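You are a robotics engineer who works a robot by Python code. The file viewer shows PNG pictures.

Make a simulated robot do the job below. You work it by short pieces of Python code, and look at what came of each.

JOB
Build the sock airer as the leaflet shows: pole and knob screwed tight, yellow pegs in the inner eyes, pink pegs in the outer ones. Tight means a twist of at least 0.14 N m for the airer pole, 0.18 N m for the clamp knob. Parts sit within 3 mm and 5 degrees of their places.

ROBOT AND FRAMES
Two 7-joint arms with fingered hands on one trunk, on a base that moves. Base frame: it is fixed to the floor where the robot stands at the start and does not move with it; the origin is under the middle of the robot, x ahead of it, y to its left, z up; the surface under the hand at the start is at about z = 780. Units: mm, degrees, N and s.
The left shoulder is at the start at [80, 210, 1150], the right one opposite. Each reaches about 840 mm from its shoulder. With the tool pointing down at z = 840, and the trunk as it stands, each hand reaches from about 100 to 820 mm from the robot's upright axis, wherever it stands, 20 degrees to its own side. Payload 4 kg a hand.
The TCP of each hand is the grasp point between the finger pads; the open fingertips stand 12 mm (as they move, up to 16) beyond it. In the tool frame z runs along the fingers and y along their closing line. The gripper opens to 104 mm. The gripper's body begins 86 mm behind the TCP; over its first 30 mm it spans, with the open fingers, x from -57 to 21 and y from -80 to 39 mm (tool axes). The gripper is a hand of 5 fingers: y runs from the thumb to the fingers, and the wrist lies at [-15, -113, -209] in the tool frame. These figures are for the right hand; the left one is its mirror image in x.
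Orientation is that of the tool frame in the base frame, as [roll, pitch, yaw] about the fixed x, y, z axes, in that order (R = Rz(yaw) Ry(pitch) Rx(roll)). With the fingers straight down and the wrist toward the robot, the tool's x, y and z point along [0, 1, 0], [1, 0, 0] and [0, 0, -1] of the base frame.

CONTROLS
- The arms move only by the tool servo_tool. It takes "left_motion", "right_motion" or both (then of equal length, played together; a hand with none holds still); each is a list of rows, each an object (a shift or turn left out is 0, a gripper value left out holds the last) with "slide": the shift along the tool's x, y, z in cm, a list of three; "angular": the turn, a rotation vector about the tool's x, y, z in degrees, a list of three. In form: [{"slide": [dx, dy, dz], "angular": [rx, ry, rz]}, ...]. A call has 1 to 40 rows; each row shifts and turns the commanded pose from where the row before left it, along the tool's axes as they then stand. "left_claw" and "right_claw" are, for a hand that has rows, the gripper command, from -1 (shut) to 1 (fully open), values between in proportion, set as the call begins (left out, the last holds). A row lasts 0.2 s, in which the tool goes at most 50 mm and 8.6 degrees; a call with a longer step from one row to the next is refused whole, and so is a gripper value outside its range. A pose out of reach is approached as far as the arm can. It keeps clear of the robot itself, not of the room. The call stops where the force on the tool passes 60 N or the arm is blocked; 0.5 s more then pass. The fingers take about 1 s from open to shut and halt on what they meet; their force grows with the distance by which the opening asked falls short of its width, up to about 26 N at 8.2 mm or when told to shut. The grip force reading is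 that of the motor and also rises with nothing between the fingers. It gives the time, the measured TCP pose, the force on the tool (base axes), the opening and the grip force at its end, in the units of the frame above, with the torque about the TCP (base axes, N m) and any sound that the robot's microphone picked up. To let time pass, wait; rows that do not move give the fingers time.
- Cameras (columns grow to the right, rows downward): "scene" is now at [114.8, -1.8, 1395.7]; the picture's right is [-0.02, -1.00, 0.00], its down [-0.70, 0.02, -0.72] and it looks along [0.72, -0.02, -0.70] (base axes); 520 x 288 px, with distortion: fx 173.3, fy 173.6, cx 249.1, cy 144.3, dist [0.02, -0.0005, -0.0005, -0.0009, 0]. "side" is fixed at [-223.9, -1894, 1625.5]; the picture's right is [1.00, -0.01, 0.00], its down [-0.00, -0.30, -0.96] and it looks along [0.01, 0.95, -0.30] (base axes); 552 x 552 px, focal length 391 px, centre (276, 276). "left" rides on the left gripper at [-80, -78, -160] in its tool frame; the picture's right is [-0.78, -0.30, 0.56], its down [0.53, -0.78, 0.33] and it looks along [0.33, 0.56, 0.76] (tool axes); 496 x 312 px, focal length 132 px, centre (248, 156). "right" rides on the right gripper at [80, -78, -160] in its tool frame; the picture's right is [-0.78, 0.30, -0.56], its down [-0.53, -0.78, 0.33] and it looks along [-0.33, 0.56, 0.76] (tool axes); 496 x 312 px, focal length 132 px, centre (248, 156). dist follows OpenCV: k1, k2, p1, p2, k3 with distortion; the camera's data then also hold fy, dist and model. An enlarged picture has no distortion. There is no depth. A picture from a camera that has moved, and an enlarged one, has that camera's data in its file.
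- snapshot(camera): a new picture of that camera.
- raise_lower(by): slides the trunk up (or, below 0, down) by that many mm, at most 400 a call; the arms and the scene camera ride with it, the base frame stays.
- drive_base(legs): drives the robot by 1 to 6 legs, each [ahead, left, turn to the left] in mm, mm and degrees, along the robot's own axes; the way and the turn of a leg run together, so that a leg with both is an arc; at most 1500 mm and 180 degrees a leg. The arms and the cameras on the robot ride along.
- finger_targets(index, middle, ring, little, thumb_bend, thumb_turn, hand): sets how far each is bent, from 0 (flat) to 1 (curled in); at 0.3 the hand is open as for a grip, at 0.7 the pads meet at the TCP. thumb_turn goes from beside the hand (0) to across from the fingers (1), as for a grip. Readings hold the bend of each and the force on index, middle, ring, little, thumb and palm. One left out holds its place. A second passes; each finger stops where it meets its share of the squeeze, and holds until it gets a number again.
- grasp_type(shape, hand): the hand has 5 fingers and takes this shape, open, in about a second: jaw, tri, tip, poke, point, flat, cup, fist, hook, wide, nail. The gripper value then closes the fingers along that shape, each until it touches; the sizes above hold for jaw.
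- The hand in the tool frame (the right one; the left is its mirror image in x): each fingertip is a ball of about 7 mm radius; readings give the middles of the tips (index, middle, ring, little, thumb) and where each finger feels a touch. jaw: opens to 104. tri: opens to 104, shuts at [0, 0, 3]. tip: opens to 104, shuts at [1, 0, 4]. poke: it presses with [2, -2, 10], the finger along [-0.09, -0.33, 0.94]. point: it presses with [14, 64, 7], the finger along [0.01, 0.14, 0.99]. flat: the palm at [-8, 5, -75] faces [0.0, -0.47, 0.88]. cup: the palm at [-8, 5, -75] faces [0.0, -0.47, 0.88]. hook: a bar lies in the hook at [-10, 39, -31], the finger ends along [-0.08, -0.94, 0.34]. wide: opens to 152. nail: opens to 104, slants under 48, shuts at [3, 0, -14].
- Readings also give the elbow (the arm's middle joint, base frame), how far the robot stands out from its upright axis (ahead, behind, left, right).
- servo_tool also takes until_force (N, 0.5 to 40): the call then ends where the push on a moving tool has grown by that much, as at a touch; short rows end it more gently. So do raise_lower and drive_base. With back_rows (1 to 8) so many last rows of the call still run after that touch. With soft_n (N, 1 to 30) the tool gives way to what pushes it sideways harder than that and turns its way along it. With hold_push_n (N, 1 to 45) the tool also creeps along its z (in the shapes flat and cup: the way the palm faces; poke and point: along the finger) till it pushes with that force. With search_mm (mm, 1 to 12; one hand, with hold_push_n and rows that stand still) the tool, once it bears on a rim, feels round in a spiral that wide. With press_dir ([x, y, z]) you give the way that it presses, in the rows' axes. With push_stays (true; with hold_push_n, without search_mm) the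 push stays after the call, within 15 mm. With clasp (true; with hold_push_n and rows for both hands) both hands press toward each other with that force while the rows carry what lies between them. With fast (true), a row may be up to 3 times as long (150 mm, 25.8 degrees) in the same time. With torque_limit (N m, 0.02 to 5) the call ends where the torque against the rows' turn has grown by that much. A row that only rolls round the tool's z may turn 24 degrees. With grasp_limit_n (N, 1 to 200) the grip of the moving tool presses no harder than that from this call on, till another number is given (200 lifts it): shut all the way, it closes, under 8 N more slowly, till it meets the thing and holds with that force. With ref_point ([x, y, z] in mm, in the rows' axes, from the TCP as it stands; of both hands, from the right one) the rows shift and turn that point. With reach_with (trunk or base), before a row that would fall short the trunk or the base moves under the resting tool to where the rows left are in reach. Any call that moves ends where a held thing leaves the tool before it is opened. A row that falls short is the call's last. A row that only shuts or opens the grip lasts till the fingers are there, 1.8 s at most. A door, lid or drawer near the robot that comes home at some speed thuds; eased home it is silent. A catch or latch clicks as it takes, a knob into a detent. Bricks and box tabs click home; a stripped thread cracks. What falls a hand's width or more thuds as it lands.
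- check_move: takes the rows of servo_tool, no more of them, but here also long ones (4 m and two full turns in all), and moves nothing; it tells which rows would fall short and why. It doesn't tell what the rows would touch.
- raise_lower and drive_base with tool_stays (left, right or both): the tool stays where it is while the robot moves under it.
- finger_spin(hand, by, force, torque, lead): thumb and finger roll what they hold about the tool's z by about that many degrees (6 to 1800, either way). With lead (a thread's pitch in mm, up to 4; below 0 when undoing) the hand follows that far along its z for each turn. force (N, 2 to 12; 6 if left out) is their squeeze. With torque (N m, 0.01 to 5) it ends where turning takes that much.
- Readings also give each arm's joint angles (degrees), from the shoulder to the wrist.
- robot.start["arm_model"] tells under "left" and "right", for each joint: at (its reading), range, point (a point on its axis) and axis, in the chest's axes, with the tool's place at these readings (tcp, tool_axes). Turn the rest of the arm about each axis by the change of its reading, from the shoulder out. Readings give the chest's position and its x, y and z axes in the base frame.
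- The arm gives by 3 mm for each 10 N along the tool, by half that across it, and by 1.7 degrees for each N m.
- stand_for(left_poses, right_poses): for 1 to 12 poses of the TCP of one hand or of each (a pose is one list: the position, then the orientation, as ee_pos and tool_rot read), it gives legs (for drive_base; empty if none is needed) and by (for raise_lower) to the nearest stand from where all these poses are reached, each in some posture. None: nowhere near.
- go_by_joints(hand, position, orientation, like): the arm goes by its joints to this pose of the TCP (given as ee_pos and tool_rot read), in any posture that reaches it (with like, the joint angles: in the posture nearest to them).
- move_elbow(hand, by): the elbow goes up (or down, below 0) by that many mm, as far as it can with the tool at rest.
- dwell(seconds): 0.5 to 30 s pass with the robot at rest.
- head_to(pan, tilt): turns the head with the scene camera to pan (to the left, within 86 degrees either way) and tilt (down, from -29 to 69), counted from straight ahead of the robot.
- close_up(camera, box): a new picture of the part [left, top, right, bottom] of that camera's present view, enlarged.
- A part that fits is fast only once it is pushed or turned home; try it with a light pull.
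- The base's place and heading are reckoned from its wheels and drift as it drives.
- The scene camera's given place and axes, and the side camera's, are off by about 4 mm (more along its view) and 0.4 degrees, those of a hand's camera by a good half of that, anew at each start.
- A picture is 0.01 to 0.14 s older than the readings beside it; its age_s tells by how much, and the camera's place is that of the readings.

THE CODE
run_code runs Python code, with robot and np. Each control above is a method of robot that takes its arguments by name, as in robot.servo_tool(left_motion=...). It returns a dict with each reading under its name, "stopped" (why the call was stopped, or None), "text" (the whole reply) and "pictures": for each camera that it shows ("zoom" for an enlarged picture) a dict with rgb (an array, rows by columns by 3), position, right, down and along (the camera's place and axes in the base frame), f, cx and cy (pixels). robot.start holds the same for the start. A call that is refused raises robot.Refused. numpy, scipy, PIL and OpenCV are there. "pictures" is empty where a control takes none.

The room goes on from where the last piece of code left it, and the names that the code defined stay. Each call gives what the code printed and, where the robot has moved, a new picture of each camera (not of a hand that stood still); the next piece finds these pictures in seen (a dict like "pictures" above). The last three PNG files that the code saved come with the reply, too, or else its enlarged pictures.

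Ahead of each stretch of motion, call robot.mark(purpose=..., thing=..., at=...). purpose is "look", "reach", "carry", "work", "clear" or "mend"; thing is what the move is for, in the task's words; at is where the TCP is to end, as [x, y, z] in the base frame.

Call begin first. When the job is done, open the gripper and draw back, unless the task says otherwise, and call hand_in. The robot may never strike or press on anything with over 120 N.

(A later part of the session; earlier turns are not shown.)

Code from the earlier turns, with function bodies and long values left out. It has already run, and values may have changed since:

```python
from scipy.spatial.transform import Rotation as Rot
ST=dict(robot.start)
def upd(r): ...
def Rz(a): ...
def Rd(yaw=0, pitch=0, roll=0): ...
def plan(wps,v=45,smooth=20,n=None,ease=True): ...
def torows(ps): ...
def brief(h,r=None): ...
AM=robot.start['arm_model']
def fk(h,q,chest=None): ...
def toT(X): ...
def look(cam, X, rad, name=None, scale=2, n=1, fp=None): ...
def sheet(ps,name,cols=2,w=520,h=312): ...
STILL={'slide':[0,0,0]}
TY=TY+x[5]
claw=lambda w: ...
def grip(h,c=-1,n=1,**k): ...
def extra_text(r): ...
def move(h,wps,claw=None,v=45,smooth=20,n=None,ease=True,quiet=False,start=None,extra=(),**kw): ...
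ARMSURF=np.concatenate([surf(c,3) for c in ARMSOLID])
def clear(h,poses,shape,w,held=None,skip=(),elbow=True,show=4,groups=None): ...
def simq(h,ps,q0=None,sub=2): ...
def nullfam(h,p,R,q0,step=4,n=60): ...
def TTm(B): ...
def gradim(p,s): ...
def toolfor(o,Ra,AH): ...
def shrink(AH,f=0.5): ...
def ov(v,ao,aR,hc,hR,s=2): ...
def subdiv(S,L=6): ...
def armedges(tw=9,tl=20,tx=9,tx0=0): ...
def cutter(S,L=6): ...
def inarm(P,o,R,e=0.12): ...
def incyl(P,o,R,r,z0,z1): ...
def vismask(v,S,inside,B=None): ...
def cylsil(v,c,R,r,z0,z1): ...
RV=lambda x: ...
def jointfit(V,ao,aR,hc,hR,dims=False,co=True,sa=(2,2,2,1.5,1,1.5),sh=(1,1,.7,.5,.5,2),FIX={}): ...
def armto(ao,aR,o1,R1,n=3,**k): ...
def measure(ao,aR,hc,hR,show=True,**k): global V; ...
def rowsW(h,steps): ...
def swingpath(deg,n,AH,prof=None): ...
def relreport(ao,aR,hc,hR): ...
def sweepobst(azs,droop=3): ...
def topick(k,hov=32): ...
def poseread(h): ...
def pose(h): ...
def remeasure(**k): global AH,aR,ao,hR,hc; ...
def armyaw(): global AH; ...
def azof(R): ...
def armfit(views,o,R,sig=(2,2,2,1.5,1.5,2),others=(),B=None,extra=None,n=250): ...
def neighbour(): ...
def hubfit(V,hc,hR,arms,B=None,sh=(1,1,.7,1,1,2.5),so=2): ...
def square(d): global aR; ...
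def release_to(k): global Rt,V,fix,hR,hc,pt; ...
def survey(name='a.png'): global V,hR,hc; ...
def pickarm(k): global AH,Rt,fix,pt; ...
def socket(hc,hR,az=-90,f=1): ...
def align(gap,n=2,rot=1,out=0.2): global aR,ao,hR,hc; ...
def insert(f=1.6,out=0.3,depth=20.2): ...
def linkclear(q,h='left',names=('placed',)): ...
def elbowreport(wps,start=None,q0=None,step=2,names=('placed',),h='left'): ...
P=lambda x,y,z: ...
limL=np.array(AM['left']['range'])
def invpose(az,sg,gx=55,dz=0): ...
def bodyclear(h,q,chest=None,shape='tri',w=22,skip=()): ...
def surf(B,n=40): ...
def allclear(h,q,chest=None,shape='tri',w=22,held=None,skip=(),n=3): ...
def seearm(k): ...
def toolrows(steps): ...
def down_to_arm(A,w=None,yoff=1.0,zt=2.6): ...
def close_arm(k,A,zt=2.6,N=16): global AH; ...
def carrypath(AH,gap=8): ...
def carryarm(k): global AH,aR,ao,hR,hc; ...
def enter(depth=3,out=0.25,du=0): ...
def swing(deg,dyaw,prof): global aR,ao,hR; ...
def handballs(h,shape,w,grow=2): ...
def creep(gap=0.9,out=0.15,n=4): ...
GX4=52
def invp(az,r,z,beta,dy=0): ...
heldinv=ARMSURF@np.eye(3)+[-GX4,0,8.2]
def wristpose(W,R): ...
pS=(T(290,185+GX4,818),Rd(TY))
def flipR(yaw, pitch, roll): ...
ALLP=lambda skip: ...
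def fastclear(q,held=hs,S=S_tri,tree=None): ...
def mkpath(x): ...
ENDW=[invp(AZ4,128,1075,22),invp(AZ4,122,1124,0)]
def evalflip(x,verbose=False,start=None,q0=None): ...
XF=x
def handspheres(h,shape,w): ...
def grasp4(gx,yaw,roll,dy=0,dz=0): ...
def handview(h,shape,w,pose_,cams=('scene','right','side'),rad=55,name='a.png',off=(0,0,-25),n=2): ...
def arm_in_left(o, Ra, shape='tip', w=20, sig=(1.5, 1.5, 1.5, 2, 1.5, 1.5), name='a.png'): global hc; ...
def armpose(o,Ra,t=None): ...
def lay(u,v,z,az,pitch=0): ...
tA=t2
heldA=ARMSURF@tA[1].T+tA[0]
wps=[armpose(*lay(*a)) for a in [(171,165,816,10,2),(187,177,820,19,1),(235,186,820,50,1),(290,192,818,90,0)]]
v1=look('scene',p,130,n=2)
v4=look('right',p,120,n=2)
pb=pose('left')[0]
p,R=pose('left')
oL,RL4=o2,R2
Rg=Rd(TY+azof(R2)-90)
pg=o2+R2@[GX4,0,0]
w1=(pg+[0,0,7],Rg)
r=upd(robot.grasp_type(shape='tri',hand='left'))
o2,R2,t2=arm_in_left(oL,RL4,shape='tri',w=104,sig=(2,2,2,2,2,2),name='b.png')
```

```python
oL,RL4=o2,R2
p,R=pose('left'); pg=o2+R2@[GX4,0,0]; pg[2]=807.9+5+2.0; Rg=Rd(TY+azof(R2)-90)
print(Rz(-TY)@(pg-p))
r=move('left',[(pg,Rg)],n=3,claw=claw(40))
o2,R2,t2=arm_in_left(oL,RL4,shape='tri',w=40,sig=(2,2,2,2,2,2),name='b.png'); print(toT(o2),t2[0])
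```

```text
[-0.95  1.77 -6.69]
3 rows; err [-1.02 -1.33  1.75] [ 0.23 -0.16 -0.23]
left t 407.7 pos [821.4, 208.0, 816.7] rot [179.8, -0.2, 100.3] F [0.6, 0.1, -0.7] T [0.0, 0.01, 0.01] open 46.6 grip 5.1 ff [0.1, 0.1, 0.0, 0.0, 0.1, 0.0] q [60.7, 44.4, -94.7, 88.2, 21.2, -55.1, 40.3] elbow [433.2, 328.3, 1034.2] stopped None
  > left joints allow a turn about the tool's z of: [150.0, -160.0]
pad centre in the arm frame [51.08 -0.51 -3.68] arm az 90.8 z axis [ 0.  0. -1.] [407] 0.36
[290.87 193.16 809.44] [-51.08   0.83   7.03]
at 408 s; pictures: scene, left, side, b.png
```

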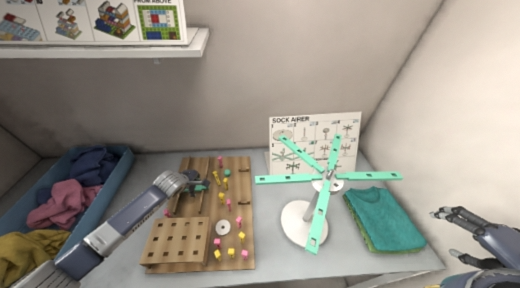

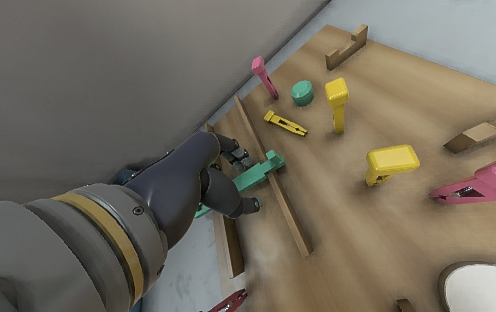

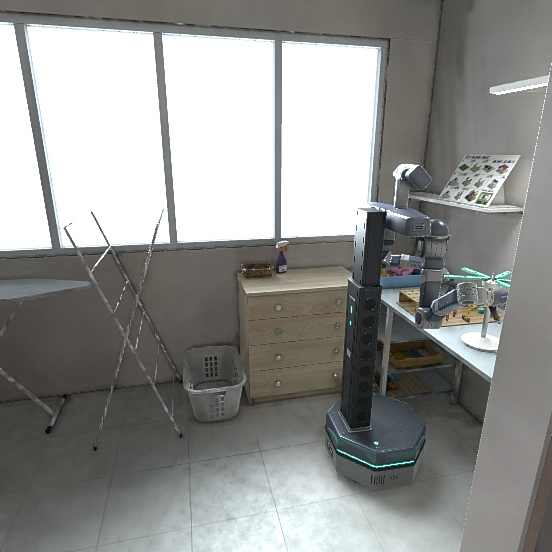

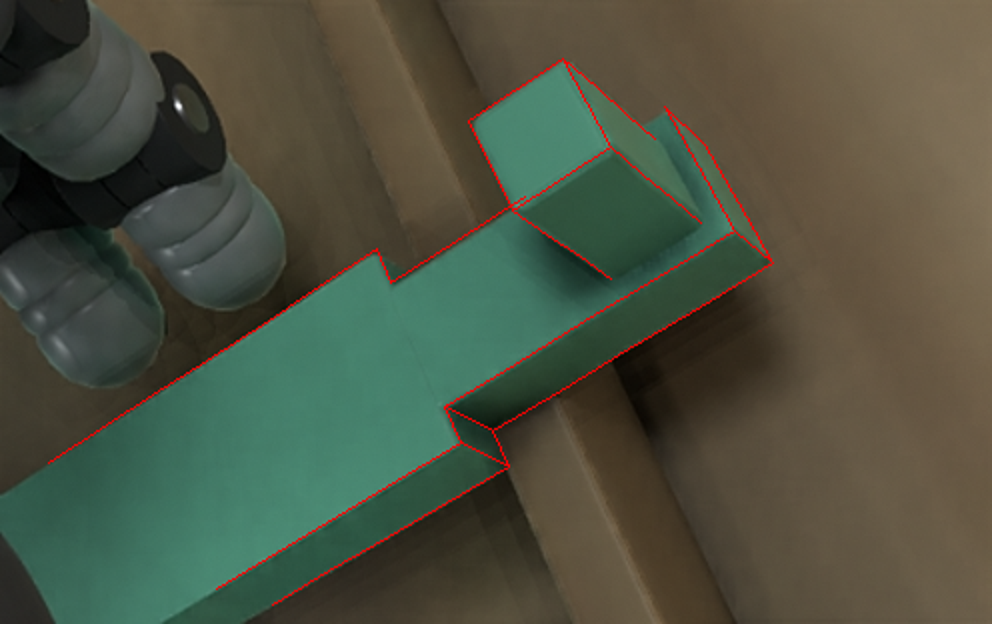

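```python
r=grip('left',-1,n=1,grasp_limit_n=16)
r=upd(robot.servo_tool(left_motion=[STILL]*2)); brief('left'); print(r.get('left_touch'),r.get('left_fingertips'))
p,R=pose('left')
o2,R2,t2=arm_in_left(p+R@t2[0],R@t2[1],shape='tri',w=22,sig=(2,2,2,2,2,2),name='b.png'); print(toT(o2),t2[0],Rot.from_matrix(t2[1]).as_rotvec(degrees=True))
print(heldinv.min(0),heldinv.max(0))
qS=np.array(ST['left_joint angles']); print(evalflip(XF,True,start=pose('left')))
```

```text
left t 409.4 pos [821.7, 209.1, 817.8] rot [179.8, -0.1, 100.4] F [-0.3, -0.6, 0.7] T [-0.05, -0.01, -0.03] open 16.7 grip 15.9 ff [7.8, 7.3, 0.0, 0.0, 15.0, 0.0] q [60.8, 44.4, -94.7, 88.2, 21.3, -55.1, 40.2] elbow [433.2, 328.3, 1034.2] stopped None
[[-8.7, 12.8, 3.7], [8.8, 14.5, 4.1], [25.7, -7.2, -60.4], [36.2, -7.9, -65.5], [-0.4, -18.2, 3.3]] [[-8.2, 8.8, 3.4], [8.8, 8.2, 4.1], None, None, [-0.2, -13.0, 3.3]]
  > left joints allow a turn about the tool's z of: [150.0, -160.0]
left t 410.1 pos [821.7, 209.1, 817.8] rot [179.8, -0.1, 100.4] F [-0.6, -0.2, 0.0] T [0.0, 0.04, -0.03] open 16.1 grip 15.7 ff [8.0, 7.2, 0.0, 0.0, 15.2, 0.1] q [60.8, 44.4, -94.7, 88.2, 21.3, -55.1, 40.2] elbow [433.2, 328.3, 1034.2] stopped None
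[[-8.5, 8.4, 3.7], [9.2, 9.6, 3.4], None, None, [-0.5, -12.6, 2.2]] [[-8.7, 12.8, 3.7], [8.8, 14.5, 4.1], [24.2, -6.5, -63.7], [35.2, -7.4, -68.7], [-0.4, -18.2, 3.3]]
pad centre in the arm frame [51.7   2.75 -3.8 ] arm az 89.9 z axis [-0.01  0.   -1.  ] [379] 0.43
[287.46 193.87 808.83] [-51.65  -3.4    7.38] [1.   0.26 0.64]
[-59.  -11.  -21.8] [122.   11.    8.2]
34 rows e 123.3 marg 0 clear -23 dq 96
0 [290. 244. 861.] [ 62.  47. -92.  95.  24. -60.  41.] [ -72.  437. 1044.] [(41, 'rails', 'held'), (63, 'Y5', 'held')]
3 [283. 227. 924.] [ 77.  37. -94. 108.  16. -53.  50.] [-138.  414. 1008.] [(70, 'rails', 'held'), (79, 'P6', 'held')]
6 [276. 211. 967.] [ 102.   22. -111.  115.    3.  -40.   59.] [-202.  349.  973.] [(70, 'P6', 'held'), (77, 'rails', 'held')]
9 [ 264.  190. 1006.] [ 107.   29. -127.  118.  -28.  -32.  110.] [-220.  379.  991.] [(92, 'rails', 'held'), (96, 'P6', 'held')]
12 [ 246.  165. 1029.] [ 107.   33. -134.  120.  -43.  -32.  148.] [-224.  398. 1003.] [(57, 'Y4', 'held'), (86, 'P4', 'held')]
15 [ 228.  140. 1052.] [ 107.   32. -140.  122.  -50.  -35.  172.] [-222.  394. 1000.] [(69, 'Y4', 'held'), (73, 'P4', 'held')]
18 [ 174.   97. 1050.] [ 107.   35. -142.  129.  -30.  -30.  172.] [-226.  410. 1012.] [(78, 'placed', 'thumbtip'), (91, 'P3', 'held')]
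21 [  96.   44. 1028.] [ 107.   45. -147.  120.   22.    6.  139.] [-236.  448. 1050.] [(55, 'placed', 'thumbtip'), (88, 'P2', 'curled')]
24 [  37.  -59. 1013.] [ 107.   23. -147.   96.  -34.   38.  172.] [-209.  358.  978.] [(9, 'rack', 'wrist'), (16, 'Y1', 'wrist')]
27 [   1. -189. 1006.] [  52.    4. -136.   77.   42.   47.  120.] [-149.  271.  950.] [(47, 'placed', 'held'), (59, 'P1', 'camera')]
30 [  18. -270. 1055.] [  75.  -20. -138.   59.   -4.   48.  163.] [-197.  152.  961.] [(46, 'hub', 'held'), (60, 'placed', 'held')]
33 [  42. -265. 1124.] [  92.  -33. -147.   43.  -13.   71.  172.] [-165.   84.  988.] [(32, 'hub', 'held'), (46, 'placed', 'held')]
[  92.  -33. -147.   43.  -13.   71.  172.]
1107.5676788329645
at 410 s; pictures: scene, left, side, b.png
```

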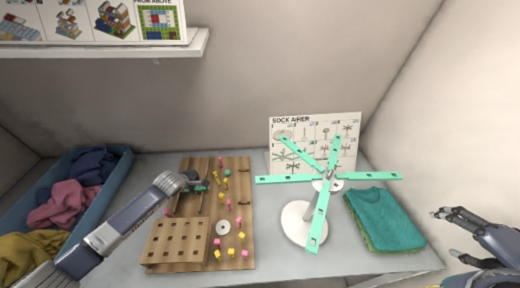

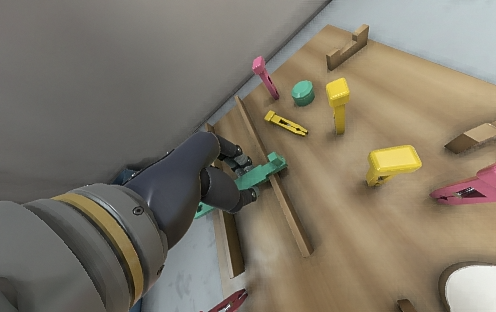

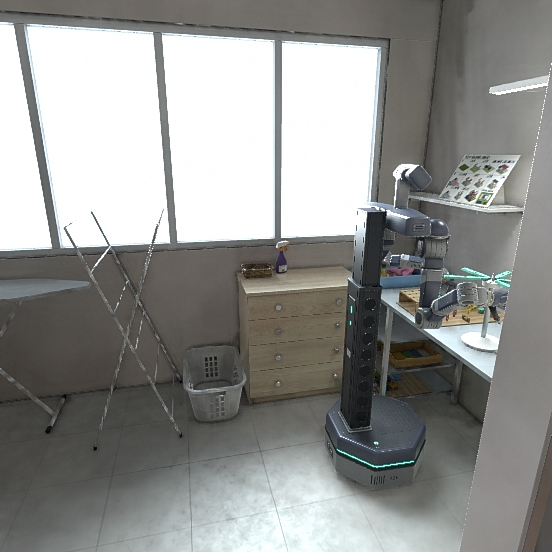

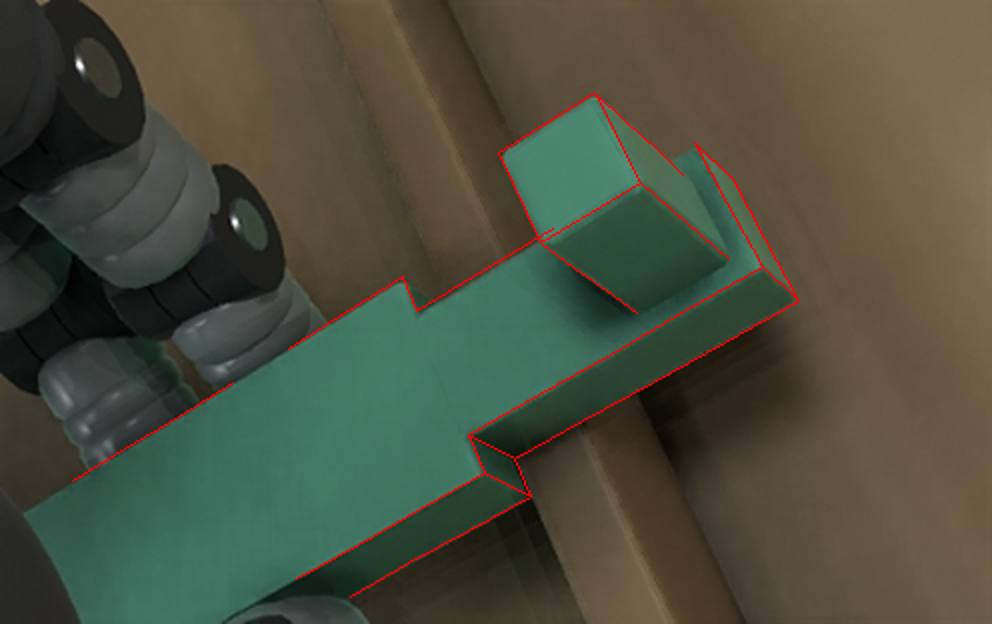

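```python
tA=t2; heldinv=ARMSURF@tA[1].T+tA[0]
print(limL)
st=pose('left')
ps=plan([st,(st[0]+[0,0,60],st[1])]+mkpath(XF)+ENDW,v=45,smooth=40,ease=False); print(len(ps))
print(robot.check_move(left_motion=torows(ps))['text'])
```

```text
[[-107.  107.]
 [ -66.  124.]
 [-147.  147.]
 [   2.  147.]
 [-164.  164.]
 [-115.  115.]
 [-172.  172.]]
35
every row is in reach
left fingertips at the last pose, as now bent (base frame): [[680.0, -341.0, 1129.0], [667.0, -352.0, 1129.0], [642.0, -348.0, 1061.0], [633.0, -354.0, 1056.0], [653.0, -322.0, 1128.0]]
at 410 s; pictures: scene, side
```

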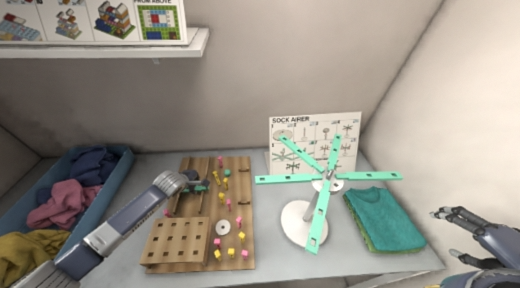

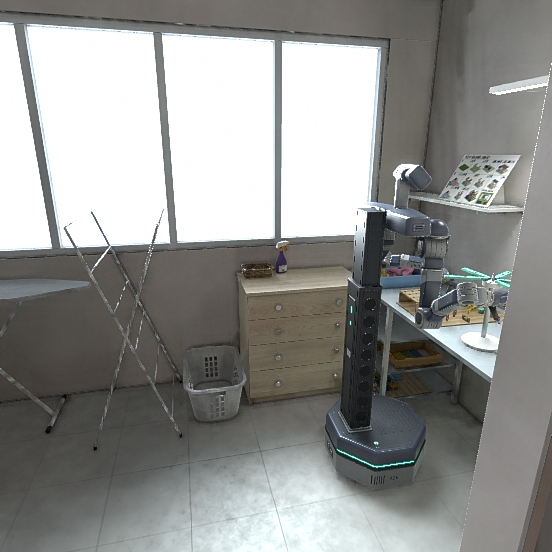

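```python
F=nullfam('left',*st,qS,step=8,n=30)
for q in F[::2]:
    o=simq('left',ps,q,sub=1); Q=np.array([a_[0] for a_ in o]); e=max(a_[1] for a_ in o); cl=min(fastclear(q_) for q_ in Q[2:-3])
    print(np.round(q),np.round(toT(fk('left',q)[2][3])),'e',round(e,1),'cl',round(cl),np.round(Q[-1]))
```

```text
[  32.   92. -146.   88.   23.  -30.  116.] [  88.  403. 1274.] e 123.3 cl -23 [  92.  -33. -147.   43.  -13.   71.  172.]
[  38.   88. -139.   88.   26.  -33.  104.] [  70.  428. 1250.] e 123.3 cl -23 [  92.  -33. -147.   43.  -13.   71.  172.]
[  43.   82. -132.   88.   28.  -36.   93.] [  50.  449. 1221.] e 122.8 cl -23 [  92.  -33. -147.   43.  -13.   71.  172.]
[  48.   76. -124.   88.   29.  -40.   82.] [  26.  463. 1187.] e 123.2 cl -23 [  92.  -33. -147.   43.  -13.   71.  172.]
[  52.   69. -117.   88.   28.  -44.   71.] [   0.  469. 1149.] e 123.3 cl -23 [  92.  -33. -147.   43.  -13.   71.  172.]
[  56.   61. -110.   88.   27.  -48.   60.] [ -26.  466. 1110.] e 123.3 cl -23 [  92.  -33. -147.   43.  -13.   71.  172.]
[  59.   53. -102.   88.   24.  -52.   50.] [ -50.  452. 1071.] e 123.3 cl -23 [  92.  -33. -147.   43.  -13.   71.  172.]
[ 60.  44. -94.  88.  21. -55.  40.] [ -72.  428. 1035.] e 123.3 cl -23 [  92.  -33. -147.   43.  -13.   71.  172.]
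[ 60.  36. -86.  88.  18. -58.  31.] [ -90.  397. 1005.] e 123.3 cl -23 [  92.  -33. -147.   43.  -13.   71.  172.]
[ 58.  28. -76.  88.  14. -60.  22.] [-103.  363.  982.] e 0.2 cl 47 [ 83. -58. -67.  43.  91. -91.  11.]
[ 53.  22. -65.  88.  11. -61.  15.] [-110.  331.  968.] e 0.1 cl 47 [ 81. -54. -77.  43. 101. -87.  10.]
[ 46.  18. -53.  88.   9. -62.  10.] [-114.  305.  959.] e 0.2 cl 47 [ 80. -50. -88.  43. 112. -83.   9.]
[ 37.  16. -40.  88.   7. -63.   5.] [-115.  285.  955.] e 0.2 cl 47 [ 81. -45. -99.  43. 124. -79.   7.]
[ 27.  14. -28.  88.   5. -63.   2.] [-116.  269.  953.] e 0.2 cl 47 [-73.  31.   2.  43.   7.  70. 167.]
[ 18.  13. -16.  88.   4. -63.  -1.] [-115.  255.  951.] e 0.3 cl 47 [-70.  31.  -4.  43.  11.  71. 165.]
[  8.  13.  -4.  88.   3. -63.  -3.] [-115.  242.  951.] e 0.3 cl 47 [-66.  31. -14.  43.  18.  71. 163.]
[ -3.  13.   8.  88.   2. -63.  -6.] [-114.  230.  951.] e 0.3 cl 47 [-61.  32. -25.  43.  26.  72. 160.]
[-13.  13.  20.  88.   0. -63.  -8.] [-113.  217.  952.] e 0.3 cl 47 [-55.  34. -38.  43.  36.  74. 157.]
[-22.  14.  33.  88.  -1. -63. -11.] [-110.  203.  953.] e 0.3 cl 47 [-51.  37. -52.  43.  47.  76. 154.]
[-32.  16.  45.  88.  -3. -63. -15.] [-107.  186.  956.] e 0.3 cl 47 [-48.  40. -63.  43.  56.  79. 152.]
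[-40.  20.  57.  88.  -5. -63. -19.] [-102.  164.  962.] e 0.3 cl 47 [-47.  41. -68.  43.  60.  80. 151.]
[-47.  24.  69.  88.  -8. -62. -25.] [-93. 137. 972.] e 61.0 cl 15 [ -92.   66.  134.   43.   67. -100.    9.]
[-51.  31.  80.  88. -11. -61. -33.] [-80. 105. 989.] e 61.0 cl 15 [ -92.   66.  134.   43.   67. -100.    9.]
at 410 s; pictures: none, as the robot has not moved
```

```python
robot.mark(purpose='carry',thing='arm 4 to the last socket',at=ENDW[-1][0].tolist())
PSF=plan([st,(st[0]+[0,0,60],st[1])]+mkpath(XF)+ENDW,v=45,smooth=40,ease=False)
first=[(st[0]+[0,0,8],st[1]),(st[0]+[0,0,24],st[1])]
seq=[st]+first+PSF[1:6]
r=upd(robot.servo_tool(left_motion=torows(seq))); brief('left'); print(r.get('left_touch'),r.get('heard')); assert not r['stopped']
p,R=pose('left'); print(p-PSF[5][0])
o2,R2,t2=arm_in_left(p+R@tA[0],R@tA[1],shape='tri',w=22,sig=(2,2,2,2,2,2),name='b.png'); print(t2[0],Rot.from_matrix(t2[1]).as_rotvec(degrees=True))
F=nullfam('left',p,R,np.array(ST['left_joint angles']),step=8,n=16)
for q in F[::2]:
    o=simq('left',PSF[5:],q,sub=1); Q=np.array([a_[0] for a_ in o]); e=max(a_[1] for a_ in o); cl=min(fastclear(q_) for q_ in Q[:-3])
    print(np.round(q),np.round(toT(fk('left',q)[2][3])),'e',round(e,1),'cl',round(cl),np.round(Q[-1]))
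```

```text
left t 412.1 pos [816.5, 183.8, 939.5] rot [162.7, 23.9, 110.6] F [0.5, -0.3, -0.6] T [-0.02, 0.0, -0.02] open 16.1 grip 15.7 ff [8.0, 7.2, 0.0, 0.0, 15.1, 0.0] q [83.2, 31.8, -96.7, 111.0, 12.4, -49.7, 52.1] elbow [352.8, 280.4, 993.2] stopped None
[[-7.5, 9.5, 3.6], [9.8, 9.4, 4.8], None, None, [-0.4, -12.7, 4.0]] None
[0.33 0.23 1.58]
pad centre in the arm frame [51.69  1.77 -4.31] arm az 100.2 z axis [ 0.4  -0.26 -0.88] [389] 0.44
[-51.66  -2.34   7.87] [0.71 0.2  0.57]
[  52.   95. -134.  111.   -7.  -46.  149.] [  14.  477. 1286.] e 123.8 cl -23 [  92.  -33. -147.   43.  -13.   70.  172.]
[  57.   89. -128.  111.   -4.  -45.  137.] [ -11.  496. 1251.] e 123.8 cl -23 [  92.  -33. -147.   43.  -13.   70.  172.]
[  62.   82. -123.  111.   -2.  -44.  125.] [ -36.  507. 1214.] e 123.8 cl -23 [  92.  -33. -147.   43.  -13.   70.  172.]
[  67.   74. -118.  111.    1.  -44.  113.] [ -61.  509. 1174.] e 123.8 cl -23 [  92.  -33. -147.   43.  -13.   70.  172.]
[  71.   66. -113.  111.    4.  -45.  101.] [ -85.  504. 1134.] e 123.8 cl -23 [  92.  -33. -147.   43.  -13.   70.  172.]
[  74.   58. -109.  111.    7.  -46.   88.] [-107.  489. 1095.] e 123.8 cl -23 [  92.  -33. -147.   43.  -13.   70.  172.]
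[  78.   50. -105.  111.    9.  -47.   76.] [-128.  466. 1057.] e 123.8 cl -23 [  92.  -33. -147.   43.  -13.   70.  172.]
[  80.   41. -101.  111.   11.  -48.   64.] [-145.  435. 1022.] e 123.8 cl -23 [  92.  -33. -147.   43.  -13.   70.  172.]
[ 83.  32. -96. 111.  12. -50.  52.] [-158.  397.  993.] e 123.8 cl -23 [  92.  -33. -147.   43.  -13.   70.  172.]
[ 84.  23. -91. 111.  13. -52.  41.] [-167.  352.  970.] e 123.8 cl -23 [  92.  -33. -147.   43.  -13.   70.  172.]
[ 82.  14. -83. 111.  14. -54.  30.] [-170.  307.  955.] e 123.8 cl -23 [  92.  -33. -147.   43.  -13.   70.  172.]
[ 76.   8. -73. 111.  14. -56.  23.] [-170.  275.  949.] e 0.1 cl 47 [ 82. -58. -69.  43.  92. -91.  11.]
[ 66.   5. -61. 111.  13. -56.  20.] [-169.  259.  947.] e 0.1 cl 47 [ 81. -55. -76.  43. 100. -87.  11.]
[ 56.   4. -50. 111.  13. -57.  18.] [-168.  251.  946.] e 0.1 cl 47 [ 80. -51. -85.  43. 110. -84.  10.]
[ 45.   3. -38. 111.  13. -57.  17.] [-167.  245.  946.] e 0.2 cl 47 [ 80. -47. -96.  43. 121. -80.   8.]
[ 34.   3. -26. 111.  13. -57.  16.] [-167.  241.  946.] e 0.2 cl 47 [  81.  -43. -106.   43.  130.  -77.    6.]
[ 22.   3. -15. 111.  13. -57.  15.] [-166.  238.  946.] e 0.2 cl 47 [-71.  31.  -2.  43.  10.  70. 166.]
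at 412 s; pictures: scene, left, side, b.png
```

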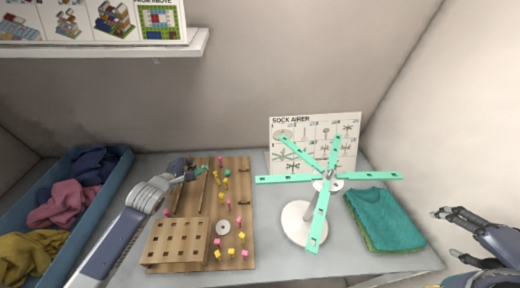

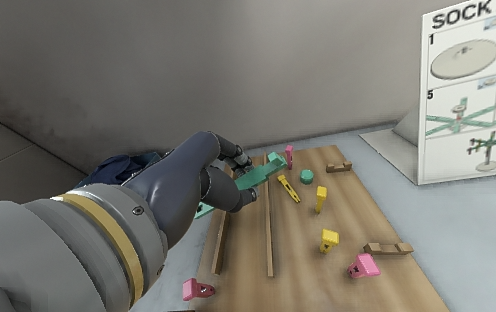

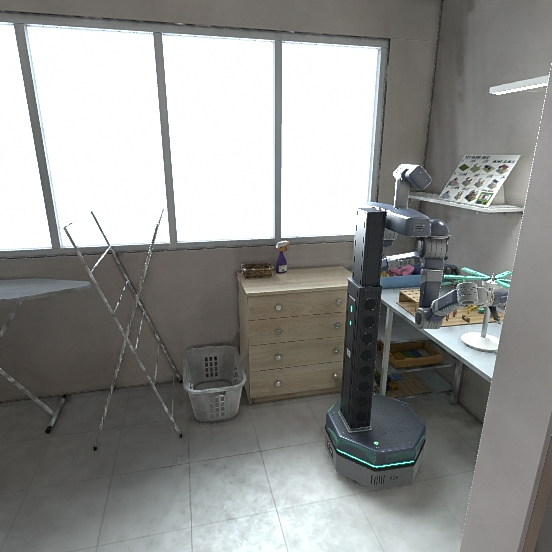

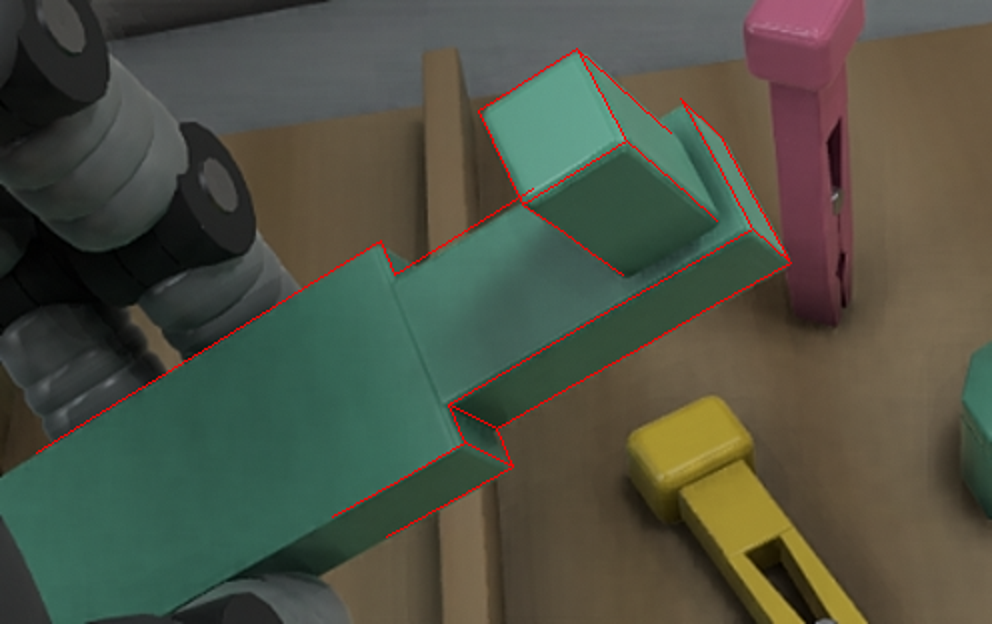

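```python
r=upd(robot.move_elbow(hand='left',by=-48)); brief('left'); print(r.get('left_touch'),r.get('heard')); extra_text(r)
p,R=pose('left'); print(p-PSF[5][0])
qS=np.array(ST['left_joint angles'])
seq=[(p,R)]+PSF[6:]
o=simq('left',seq,qS,sub=1); Q=np.array([a_[0] for a_ in o]); e=max(a_[1] for a_ in o); print('e',e)
for i in range(0,len(o),2): print(i+6,np.round(toT(seq[i+1][0])),np.round(Q[i]),np.round(o[i][2]),allclear('left',Q[i],held=heldinv,skip=('A4','A6'),n=2))
print(robot.check_move(left_motion=torows(seq))['text'])
```

```text
left t 413.2 pos [816.5, 183.2, 940.0] rot [162.8, 23.9, 110.5] F [0.2, -0.7, -0.8] T [0.04, 0.02, -0.02] open 16.1 grip 15.7 ff [8.0, 7.1, 0.0, 0.0, 15.1, 0.1] q [81.3, 10.3, -79.9, 110.8, 13.9, -54.6, 25.5] elbow [358.4, 172.7, 950.8] stopped None
[[-8.0, 7.8, 3.7], [8.3, 8.9, 3.4], None, None, [-0.6, -13.1, 2.0]] None
[ 1.96 -1.11  0.79]
e 0.24807414714374057
6 [278. 216. 953.] [ 91.  -8. -78. 113.  16. -52.   9.] [-180.  188.  952.] [(68, 'P6', 'held'), (73, 'rails', 'held')]
8 [273. 205. 982.] [ 82. -23. -61. 116.  25. -43.  -1.] [-196.  111.  976.] [(74, 'P6', 'held'), (85, 'rails', 'held')]
10 [ 264.  190. 1006.] [ 78. -30. -54. 118.  35. -38.  -2.] [-212.   79.  995.] [(92, 'rails', 'held'), (94, 'P6', 'held')]
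12 [ 253.  174. 1021.] [ 76. -35. -51. 119.  44. -40.   2.] [-221.   59. 1011.] [(73, 'Y4', 'held'), (93, 'rack', 'held')]
14 [ 240.  157. 1037.] [ 74. -41. -47. 120.  52. -41.   6.] [-232.   39. 1030.] [(51, 'Y4', 'held'), (70, 'P4', 'held')]
16 [ 228.  140. 1052.] [ 72. -47. -45. 121.  60. -42.   9.] [-244.   21. 1052.] [(65, 'Y4', 'held'), (69, 'P4', 'held')]
18 [ 198.  114. 1056.] [ 68. -52. -39. 122.  68. -47.  13.] [-268.   10. 1077.] [(80, 'P4', 'held'), (90, 'P3', 'held')]
20 [ 148.   79. 1043.] [ 60. -56. -29. 122.  76. -58.  18.] [-300.   16. 1093.] [(68, 'placed', 'thumbtip'), (81, 'P3', 'held')]
22 [  96.   44. 1028.] [ 53. -58. -21. 118.  82. -68.  21.] [-327.   27. 1105.] [(67, 'placed', 'thumbtip'), (68, 'Y2', 'curled')]
24 [  50.  -17. 1016.] [ 49. -60. -22. 110.  86. -74.  19.] [-346.   36. 1116.] [(50, 'P1', 'palm'), (59, 'placed', 'held')]
26 [  24. -102. 1011.] [ 50. -61. -31.  96.  87. -75.  12.] [-344.   34. 1117.] [(48, 'placed', 'thumbtip'), (70, 'P1', 'wrist')]
28 [   1. -189. 1006.] [ 55. -58. -40.  77.  88. -77.   5.] [-322.   25. 1103.] [(46, 'placed', 'held'), (59, 'P1', 'camera')]
30 [  -6. -266. 1020.] [ 66. -56. -52.  57.  87. -79.   2.] [-281.    6. 1091.] [(58, 'table', 'wrist'), (74, 'hub', 'held')]
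32 [  35. -267. 1087.] [ 72. -60. -59.  58.  86. -81.  17.] [-260.  -13. 1105.] [(30, 'hub', 'held'), (45, 'placed', 'held')]
34 [  42. -265. 1124.] [ 83. -59. -66.  43.  89. -92.  11.] [-212.  -23. 1099.] [(30, 'hub', 'held'), (44, 'placed', 'held')]
every row is in reach
left fingertips at the last pose, as now bent (base frame): [[678.0, -340.0, 1127.0], [665.0, -352.0, 1127.0], [640.0, -349.0, 1057.0], [632.0, -356.0, 1052.0], [651.0, -322.0, 1126.0]]
at 413 s; pictures: scene, side
```

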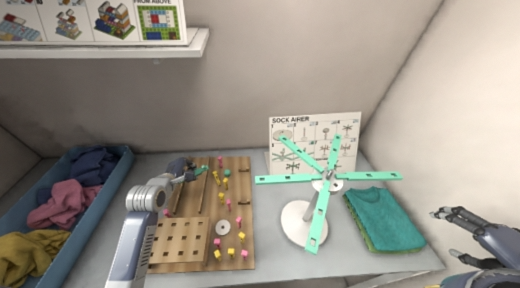

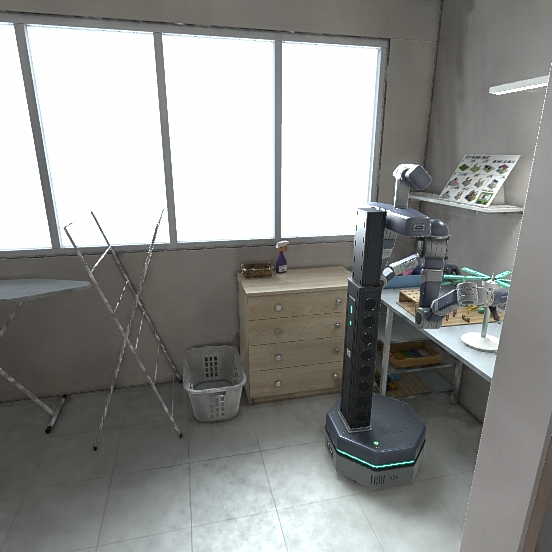

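```python
for i in range(0,len(o),3):
    F=nullfam('left',*seq[i+1],Q[i],step=10,n=30)
    s=''
    for q in F[::3]:
        el=toT(fk('left',q)[2][3]); s+=' (%d,%d,%d):%d'%(el[0],el[1],el[2],fastclear(q,held=None))
    print(i+6,s)
```

```text
6  (-137,79,990):60 (-173,163,955):60 (-184,211,949):60 (-186,221,948):60 (-187,225,948):60 (-187,228,948):60 (-188,231,948):60 (-188,235,948):60 (-189,242,949):60 (-191,267,951):60 (-188,344,970):60 (-168,420,1012):60
9  (-125,-5,1068):60 (-180,49,1011):60 (-213,112,977):60 (-229,162,964):60 (-234,195,959):60 (-237,220,957):60 (-238,243,957):60 (-237,269,959):60 (-234,303,965):60 (-224,351,979):60 (-200,408,1007):60 (-158,464,1056):60
12  (-98,-35,1128):43 (-170,-1,1060):60 (-221,58,1010):60 (-248,119,984):60 (-259,166,972):60 (-264,202,967):60 (-265,232,966):60 (-263,262,967):60 (-258,294,970):60 (-249,332,978):60 (-230,380,995):60 (-193,436,1029):60 (-132,484,1085):60
15  (-151,-38,1118):57 (-219,8,1057):60 (-263,74,1014):60 (-282,134,991):60 (-288,177,981):60 (-289,209,977):60 (-287,236,975):60 (-283,262,975):60 (-277,290,977):60 (-266,325,982):60 (-244,371,994):60
18  (-309,282,991):60 (-315,262,992):60 (-318,249,992):60 (-321,239,993):60 (-323,227,995):60 (-325,209,997):60 (-326,174,1004):60 (-318,110,1023):60 (-285,33,1060):60 (-222,-28,1112):60
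21  (-353,308,1029):60 (-361,288,1030):60 (-371,251,1034):60 (-378,184,1045):60 (-361,100,1068):60 (-313,21,1099):60 (-237,-35,1136):60
24  (-346,320,1028):50 (-369,281,1036):50 (-388,223,1051):50 (-390,145,1075):50 (-362,61,1105):50 (-301,-8,1136):50
27  (-305,244,984):50 (-336,203,1006):50 (-357,145,1038):50 (-355,75,1081):50 (-320,9,1125):50
30  (-235,146,970):51 (-266,118,991):51 (-288,80,1022):51 (-291,35,1063):51 (-271,-7,1104):51 (-229,-38,1139):49
33  (-195,98,981):60 (-222,73,1001):60 (-242,40,1032):60 (-246,4,1072):52 (-229,-28,1116):42
at 413 s; pictures: none, as the robot has not moved
```

```python
seq=[pose('left')]+PSF[6:22]
r=upd(robot.servo_tool(left_motion=torows(seq))); brief('left'); print(r.get('left_touch'),r.get('heard')); extra_text(r); assert not r['stopped']
p,R=pose('left'); print(p-PSF[21][0],Rot.from_matrix(R@PSF[21][1].T).as_rotvec(degrees=True),ST['chest position'])
o2,R2,t2=arm_in_left(p+R@tA[0],R@tA[1],shape='tri',w=22,sig=(2,2,2,2,2,2),name='b.png'); print(t2[0],Rot.from_matrix(t2[1]).as_rotvec(degrees=True))
seq=[(p,R)]+PSF[22:]
print(robot.check_move(left_motion=torows(seq))['text'])
```

```text
left t 416.9 pos [686.6, -1.2, 1035.4] rot [-53.6, 45.4, -107.9] F [0.1, -0.2, -0.7] T [-0.03, 0.03, 0.02] open 14.7 grip 16.1 ff [8.2, 6.9, 0.1, 0.0, 15.0, 0.0] q [74.5, -64.6, -22.9, 120.3, 71.4, -80.0, 14.1] elbow [345.7, -155.8, 1134.8] stopped None
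[[-8.0, 9.2, 3.3], [9.3, 9.1, 3.2], None, None, [-0.2, -13.1, 3.5]] None
  > left joints allow a turn about the tool's z of: [190.0, -140.0]
[ 0.4  -0.51  0.01] [ 0.02 -0.25  0.28] [337.7, -99.3, 1249.0]
pad centre in the arm frame [51.84  2.03 -4.16] arm az -115.7 z axis [ 0.62 -0.65  0.43] [390] 0.75
[-51.77  -3.84   7.16] [ 1.44 -0.36  1.9 ]
left hand would fall short: row 3, 4, 5, 6, 7 (row 3: the arm would meet the robot's body; short by 36.0 mm and 6.0 degrees; another posture of the arm reaches the last pose; with reach_with the robot looks for a place from which the rows are in reach)
left fingertips at the last pose, as now bent (base frame): [[677.0, -339.0, 1127.0], [664.0, -351.0, 1127.0], [640.0, -348.0, 1058.0], [630.0, -355.0, 1052.0], [650.0, -321.0, 1126.0]]
at 417 s; pictures: scene, left, side, b.png
```

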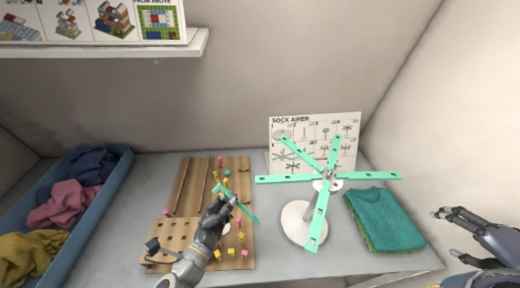

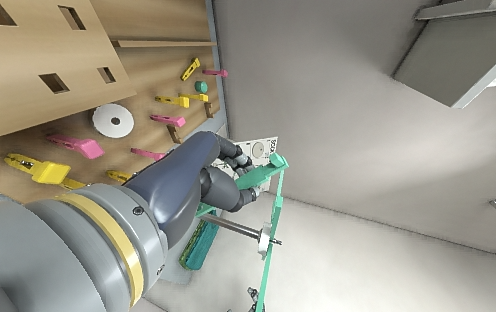

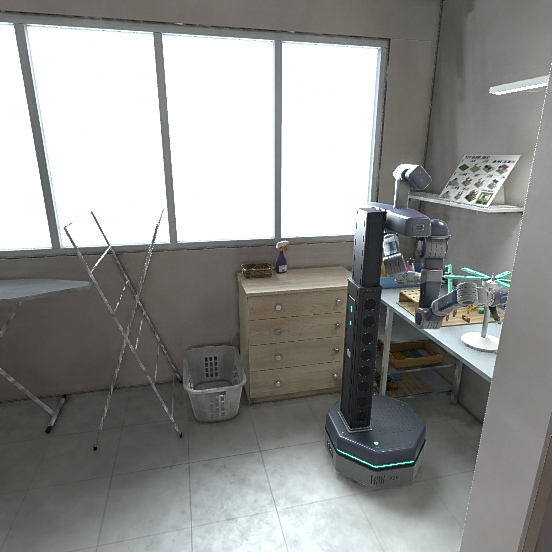

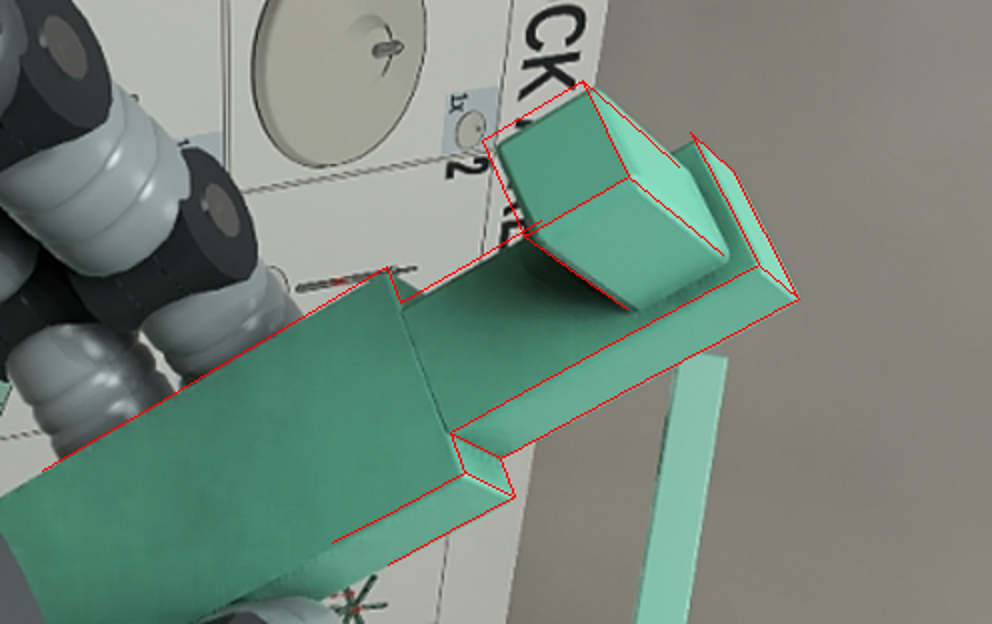

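```python
st2=pose('left'); q2=np.array(ST['left_joint angles']); print(toT(st2[0]))
X=np.reshape(XF,(-1,6)).copy()
def try2(W,verbose=False):
    ps=plan([st2]+mkpath(W)+ENDW,v=42,smooth=40,ease=False); o=simq('left',ps,q2,sub=1)
    Q=np.array([a_[0] for a_ in o]); e=max(a_[1] for a_ in o); cl=min(fastclear(q) for q in Q[:-3]); elb=min(a_[2][0] for a_ in o)
    t=robot.check_move(left_motion=torows(ps))['text'].split('\n')[0][:110]
    if verbose:
        for i in range(len(o)): print(i,np.round(toT(ps[i+1][0])),np.round(Q[i]),np.round(o[i][2]),allclear('left',Q[i],held=heldinv,skip=('A4','A6'),n=2))
    return ps,len(ps),round(e,1),round(cl),round(elb),t
for du in (0,20,40,60):
  for dv in (0,-30,-60):
    W=X[2:].copy(); W[0,0]+=du; W[0,1]+=dv; W[0,2]-=4
    print(du,dv,try2(W)[1:])
```

```text
[ 121.9    61.29 1035.52]
0 0 (15, np.float64(0.1), 42, -310, "left hand would fall short: row 3, 4, 5, 6, 7, 8 (row 3: the arm would meet the robot's body; short by 16.0 mm")
0 -30 (15, np.float64(0.1), 40, -320, "left hand would fall short: row 1, 2, 3, 4, 5, 6 (row 1: the arm would meet the robot's body; short by 5.0 mm ")
0 -60 (15, np.float64(0.1), 39, -335, "left hand would fall short: row 1, 2, 3, 4, 5 (row 1: the arm would meet the robot's body; short by 19.0 mm an")
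20 0 (16, np.float64(0.1), 38, -294, "left hand would fall short: row 4, 5, 6, 7, 8, 9, 12 (row 4: the arm would meet the robot's body; short by 19.")
20 -30 (15, np.float64(0.2), 40, -304, "left hand would fall short: row 2, 3, 4, 5, 6, 7 (row 2: the arm would meet the robot's body; short by 20.0 mm")
20 -60 (15, np.float64(0.2), 37, -315, "left hand would fall short: row 1, 2, 3, 4, 5, 6 (row 1: the arm would meet the robot's body; short by 15.0 mm")
40 0 (16, np.float64(0.1), 39, -279, "left hand would fall short: row 5, 6, 7, 8, 9, 11, 12 (row 5: the arm would meet the robot's body; short by 18")
40 -30 (15, np.float64(0.1), 34, -288, "left hand would fall short: row 3, 4, 5, 6, 7, 8 (row 3: the arm would meet the robot's body; short by 17.0 mm")
40 -60 (15, np.float64(0.1), 30, -297, "left hand would fall short: row 1, 2, 3, 4, 5, 6, 7 (row 1: the arm would meet the robot's body; short by 5.0 ")
60 0 (16, np.float64(0.3), 36, -274, "left hand would fall short: row 6, 7, 8, 9, 11, 12 (row 6: the arm would meet the robot's body; short by 22.0 ")
60 -30 (15, np.float64(0.2), 29, -273, "left hand would fall short: row 4, 5, 6, 7, 8 (row 4: the arm would meet the robot's body; short by 9.0 mm and")
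60 -60 (15, np.float64(0.1), 27, -282, "left hand would fall short: row 2, 3, 4, 5, 6, 7 (row 2: the arm would meet the robot's body; short by 17.0 mm")
at 417 s; pictures: scene, side
```

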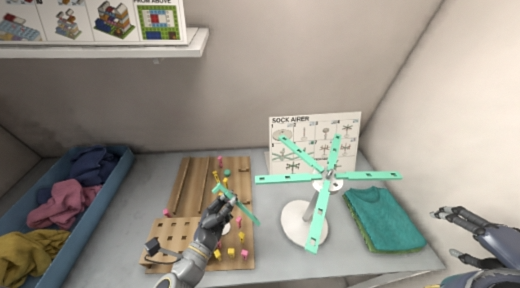

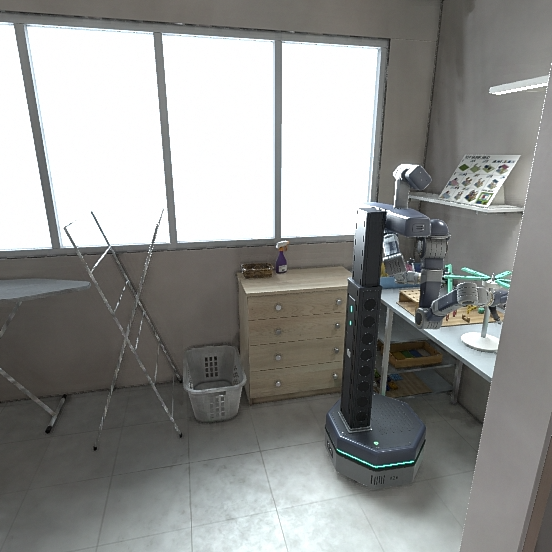

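```python
import time
def ikfix(h,p,R,q0,j,val,it=60):
    q=np.array(q0,float); q[j]=val; lim=np.array(AM[h]['range']); W=np.ones(7); W[j]=0
    for k in range(it):
        pp,RR,pts,axs=fk(h,q); e=np.concatenate([p-pp,200*Rot.from_matrix(R@RR.T).as_rotvec()])
        if np.linalg.norm(e)<0.5: break
        J=np.concatenate([np.cross(axs,pp-pts).T,200*axs.T])*W; dq=np.degrees(J.T@np.linalg.solve(J@J.T+100*np.eye(6),e))*W
        dq*=min(1,15/max(np.abs(dq).max(),1e-9)); q=np.clip(q+dq,lim[:,0],lim[:,1])
    return q,np.linalg.norm(e),pts
def ev2(x,verbose=False):
    ps=plan([st2]+mkpath(x)+ENDW,v=45,smooth=40,ease=False); q=q2.copy(); c=0; out=[]
    for i,(p_,R_) in enumerate(ps[1:-2]):
        q,e,pts=ikfix('left',p_,R_,q,1,-63,it=25); el=toT(pts[3]); cl=fastclear(q); mg=np.minimum(q-limL[:,0],limL[:,1]-q); mg[1]=99
        out.append((e,el[0],cl,mg.min()))
        if verbose: print(i,np.round(toT(p_)),np.round(q),np.round(el),round(e,1),allclear('left',q,held=heldinv,skip=('A4','A6'),n=2))
    o=np.array(out); k=np.arange(len(o))<len(o)-1
    return o[:,0].max()*3+np.clip(-252-o[:,1],0,None).max()*2+np.clip(-252-o[:,1],0,None).mean()*2+np.clip(42-o[k,2],0,None).max()*3+np.clip(42-o[k,2],0,None).mean()*2+np.clip(8-o[:,3],0,None).max()*3+len(ps)*1.5
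x0=np.array([[90,-20,1020,-55,56,-140],[10,-277,1001,-65,82,-164]],float).ravel()
t0=time.time(); print(ev2(x0,True),time.time()-t0)
```

```text
0 [ 114.   41. 1032.] [ 76. -63. -24. 119.  67. -86.  16.] [-236.  -30. 1127.] 0.0 [(53, 'placed', 'thumbtip'), (76, 'P2', 'palm')]
1 [ 106.   19. 1028.] [ 81. -63. -26. 116.  61. -95.  16.] [-212.  -36. 1127.] 0.0 [(43, 'placed', 'held'), (69, 'Y3', 'curled')]
2 [  97.   -4. 1024.] [  85.  -63.  -28.  113.   56. -101.   16.] [-196.  -38. 1127.] 0.0 [(26, 'placed', 'held'), (62, 'Y3', 'curled')]
3 [  85.  -37. 1019.] [  83.  -63.  -29.  109.   54. -103.   16.] [-203.  -37. 1127.] 0.0 [(23, 'placed', 'held'), (58, 'Y3', 'palm')]
4 [  72.  -78. 1016.] [ 78. -63. -31. 102.  57. -98.  16.] [-229.  -32. 1126.] 0.1 [(36, 'placed', 'held'), (40, 'Y1', 'wrist')]
5 [  59. -118. 1013.] [ 74. -63. -33.  95.  60. -94.  15.] [-247.  -26. 1126.] 0.1 [(37, 'P1', 'wrist'), (37, 'Y2', 'wrist')]
6 [  47. -159. 1010.] [ 73. -63. -35.  86.  62. -92.  12.] [-252.  -24. 1126.] 0.1 [(24, 'P1', 'wrist'), (37, 'Y2', 'wrist')]
7 [  34. -200. 1007.] [ 75. -63. -36.  76.  62. -91.   8.] [-244.  -27. 1126.] 0.2 [(32, 'P1', 'wrist'), (43, 'hub', 'held')]
8 [  23. -241. 1008.] [ 78. -63. -36.  64.  60. -91.   4.] [-228.  -32. 1126.] 0.4 [(37, 'table', 'wrist'), (49, 'hub', 'held')]
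9 [  21. -266. 1025.] [ 79. -63. -40.  57.  63. -89.   6.] [-228.  -31. 1125.] 0.0 [(43, 'table', 'wrist'), (49, 'hub', 'held')]
10 [  30. -269. 1058.] [ 74. -63. -48.  59.  74. -84.  13.] [-249.  -24. 1123.] 0.0 [(36, 'hub', 'held'), (53, 'placed', 'held')]
11 [  37. -267. 1089.] [ 75. -63. -53.  57.  79. -86.  16.] [-245.  -25. 1122.] 0.0 [(28, 'hub', 'held'), (44, 'placed', 'held')]
90.22471607938654 0.6686251163482666
at 417 s; pictures: none, as the robot has not moved
```

```python
from scipy.optimize import minimize
x0=np.array([[85,10,1020,-45,56,-140],[50,-130,1020,-55,65,-150],[0,-277,1008,-62,82,-164]],float).ravel()
rng=np.random.default_rng(0); xb=x0.copy(); fb=ev2(xb); t0=time.time(); sg=np.tile([12,15,8,6,6,6],3).astype(float); n=0
while time.time()-t0<100:
    m=rng.random(len(xb))<0.35; x=xb+rng.normal(size=len(xb))*sg*m*rng.choice([0.4,1,1.5]); f=ev2(x); n+=1
    if f<fb: xb,fb=x,f
print(n,fb,np.round(xb.reshape(-1,6))); ev2(xb,True)
ps=plan([st2]+mkpath(xb)+ENDW,v=45,smooth=40,ease=False); print(robot.check_move(left_motion=torows(ps))['text'])
```

```text
1067 25.61202021524969 [[  84.   -2. 1002.  -53.   51. -149.]
 [  32. -100. 1023.  -49.   81. -152.]
 [  17. -306. 1003.  -55.   86. -176.]]
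0 [ 112.   45. 1027.] [ 75. -63. -24. 119.  67. -85.  19.] [-240.  -29. 1128.] 0.0 [(59, 'placed', 'thumbtip'), (71, 'P2', 'palm')]
1 [ 102.   29. 1018.] [ 81. -63. -24. 118.  60. -94.  21.] [-214.  -36. 1128.] 0.0 [(57, 'placed', 'held'), (62, 'Y2', 'curled')]
2 [  91.   10. 1010.] [  85.  -63.  -24.  115.   54. -102.   21.] [-193.  -39. 1128.] 0.0 [(48, 'placed', 'held'), (53, 'Y2', 'curled')]
3 [  76.  -17. 1007.] [  84.  -63.  -24.  109.   55. -105.   20.] [-199.  -38. 1128.] 0.0 [(41, 'placed', 'held'), (44, 'P1', 'curled')]
4 [  62.  -43. 1011.] [  78.  -63.  -23.  103.   63. -102.   16.] [-226.  -33. 1128.] 0.1 [(45, 'P1', 'palm'), (47, 'placed', 'held')]
5 [  49.  -69. 1016.] [  74.  -63.  -24.   95.   71. -101.   11.] [-244.  -28. 1127.] 0.1 [(41, 'P1', 'wrist'), (49, 'Y2', 'wrist')]
6 [  37. -104. 1020.] [  73.  -63.  -26.   86.   75. -100.    5.] [-251.  -25. 1127.] 0.2 [(42, 'P1', 'wrist'), (45, 'placed', 'thumbtip')]
7 [  29. -147. 1018.] [ 73. -63. -29.  76.  75. -98.   1.] [-250.  -25. 1127.] 0.2 [(42, 'P1', 'camera'), (42, 'placed', 'held')]
8 [  25. -191. 1014.] [ 76. -63. -31.  66.  72. -96.  -1.] [-239.  -29. 1126.] 0.2 [(40, 'table', 'wrist'), (42, 'P1', 'camera')]
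9 [  22. -235. 1011.] [ 81. -63. -30.  55.  65. -95.  -4.] [-215.  -35. 1127.] 0.0 [(36, 'table', 'wrist'), (53, 'hub', 'held')]
10 [  21. -278. 1014.] [ 86. -63. -27.  44.  56. -93.  -6.] [-187.  -39. 1127.] 0.1 [(37, 'table', 'wrist'), (61, 'hub', 'held')]
11 [  29. -281. 1049.] [ 77. -63. -46.  52.  74. -84.   9.] [-237.  -28. 1124.] 0.0 [(43, 'hub', 'held'), (60, 'table', 'wrist')]
12 [  37. -269. 1087.] [ 75. -63. -53.  57.  79. -85.  16.] [-246.  -24. 1122.] 0.0 [(29, 'hub', 'held'), (45, 'placed', 'held')]
every row is in reach
left fingertips at the last pose, as now bent (base frame): [[677.0, -339.0, 1127.0], [665.0, -351.0, 1127.0], [640.0, -348.0, 1058.0], [630.0, -355.0, 1052.0], [650.0, -321.0, 1126.0]]
at 417 s; pictures: scene, side
```

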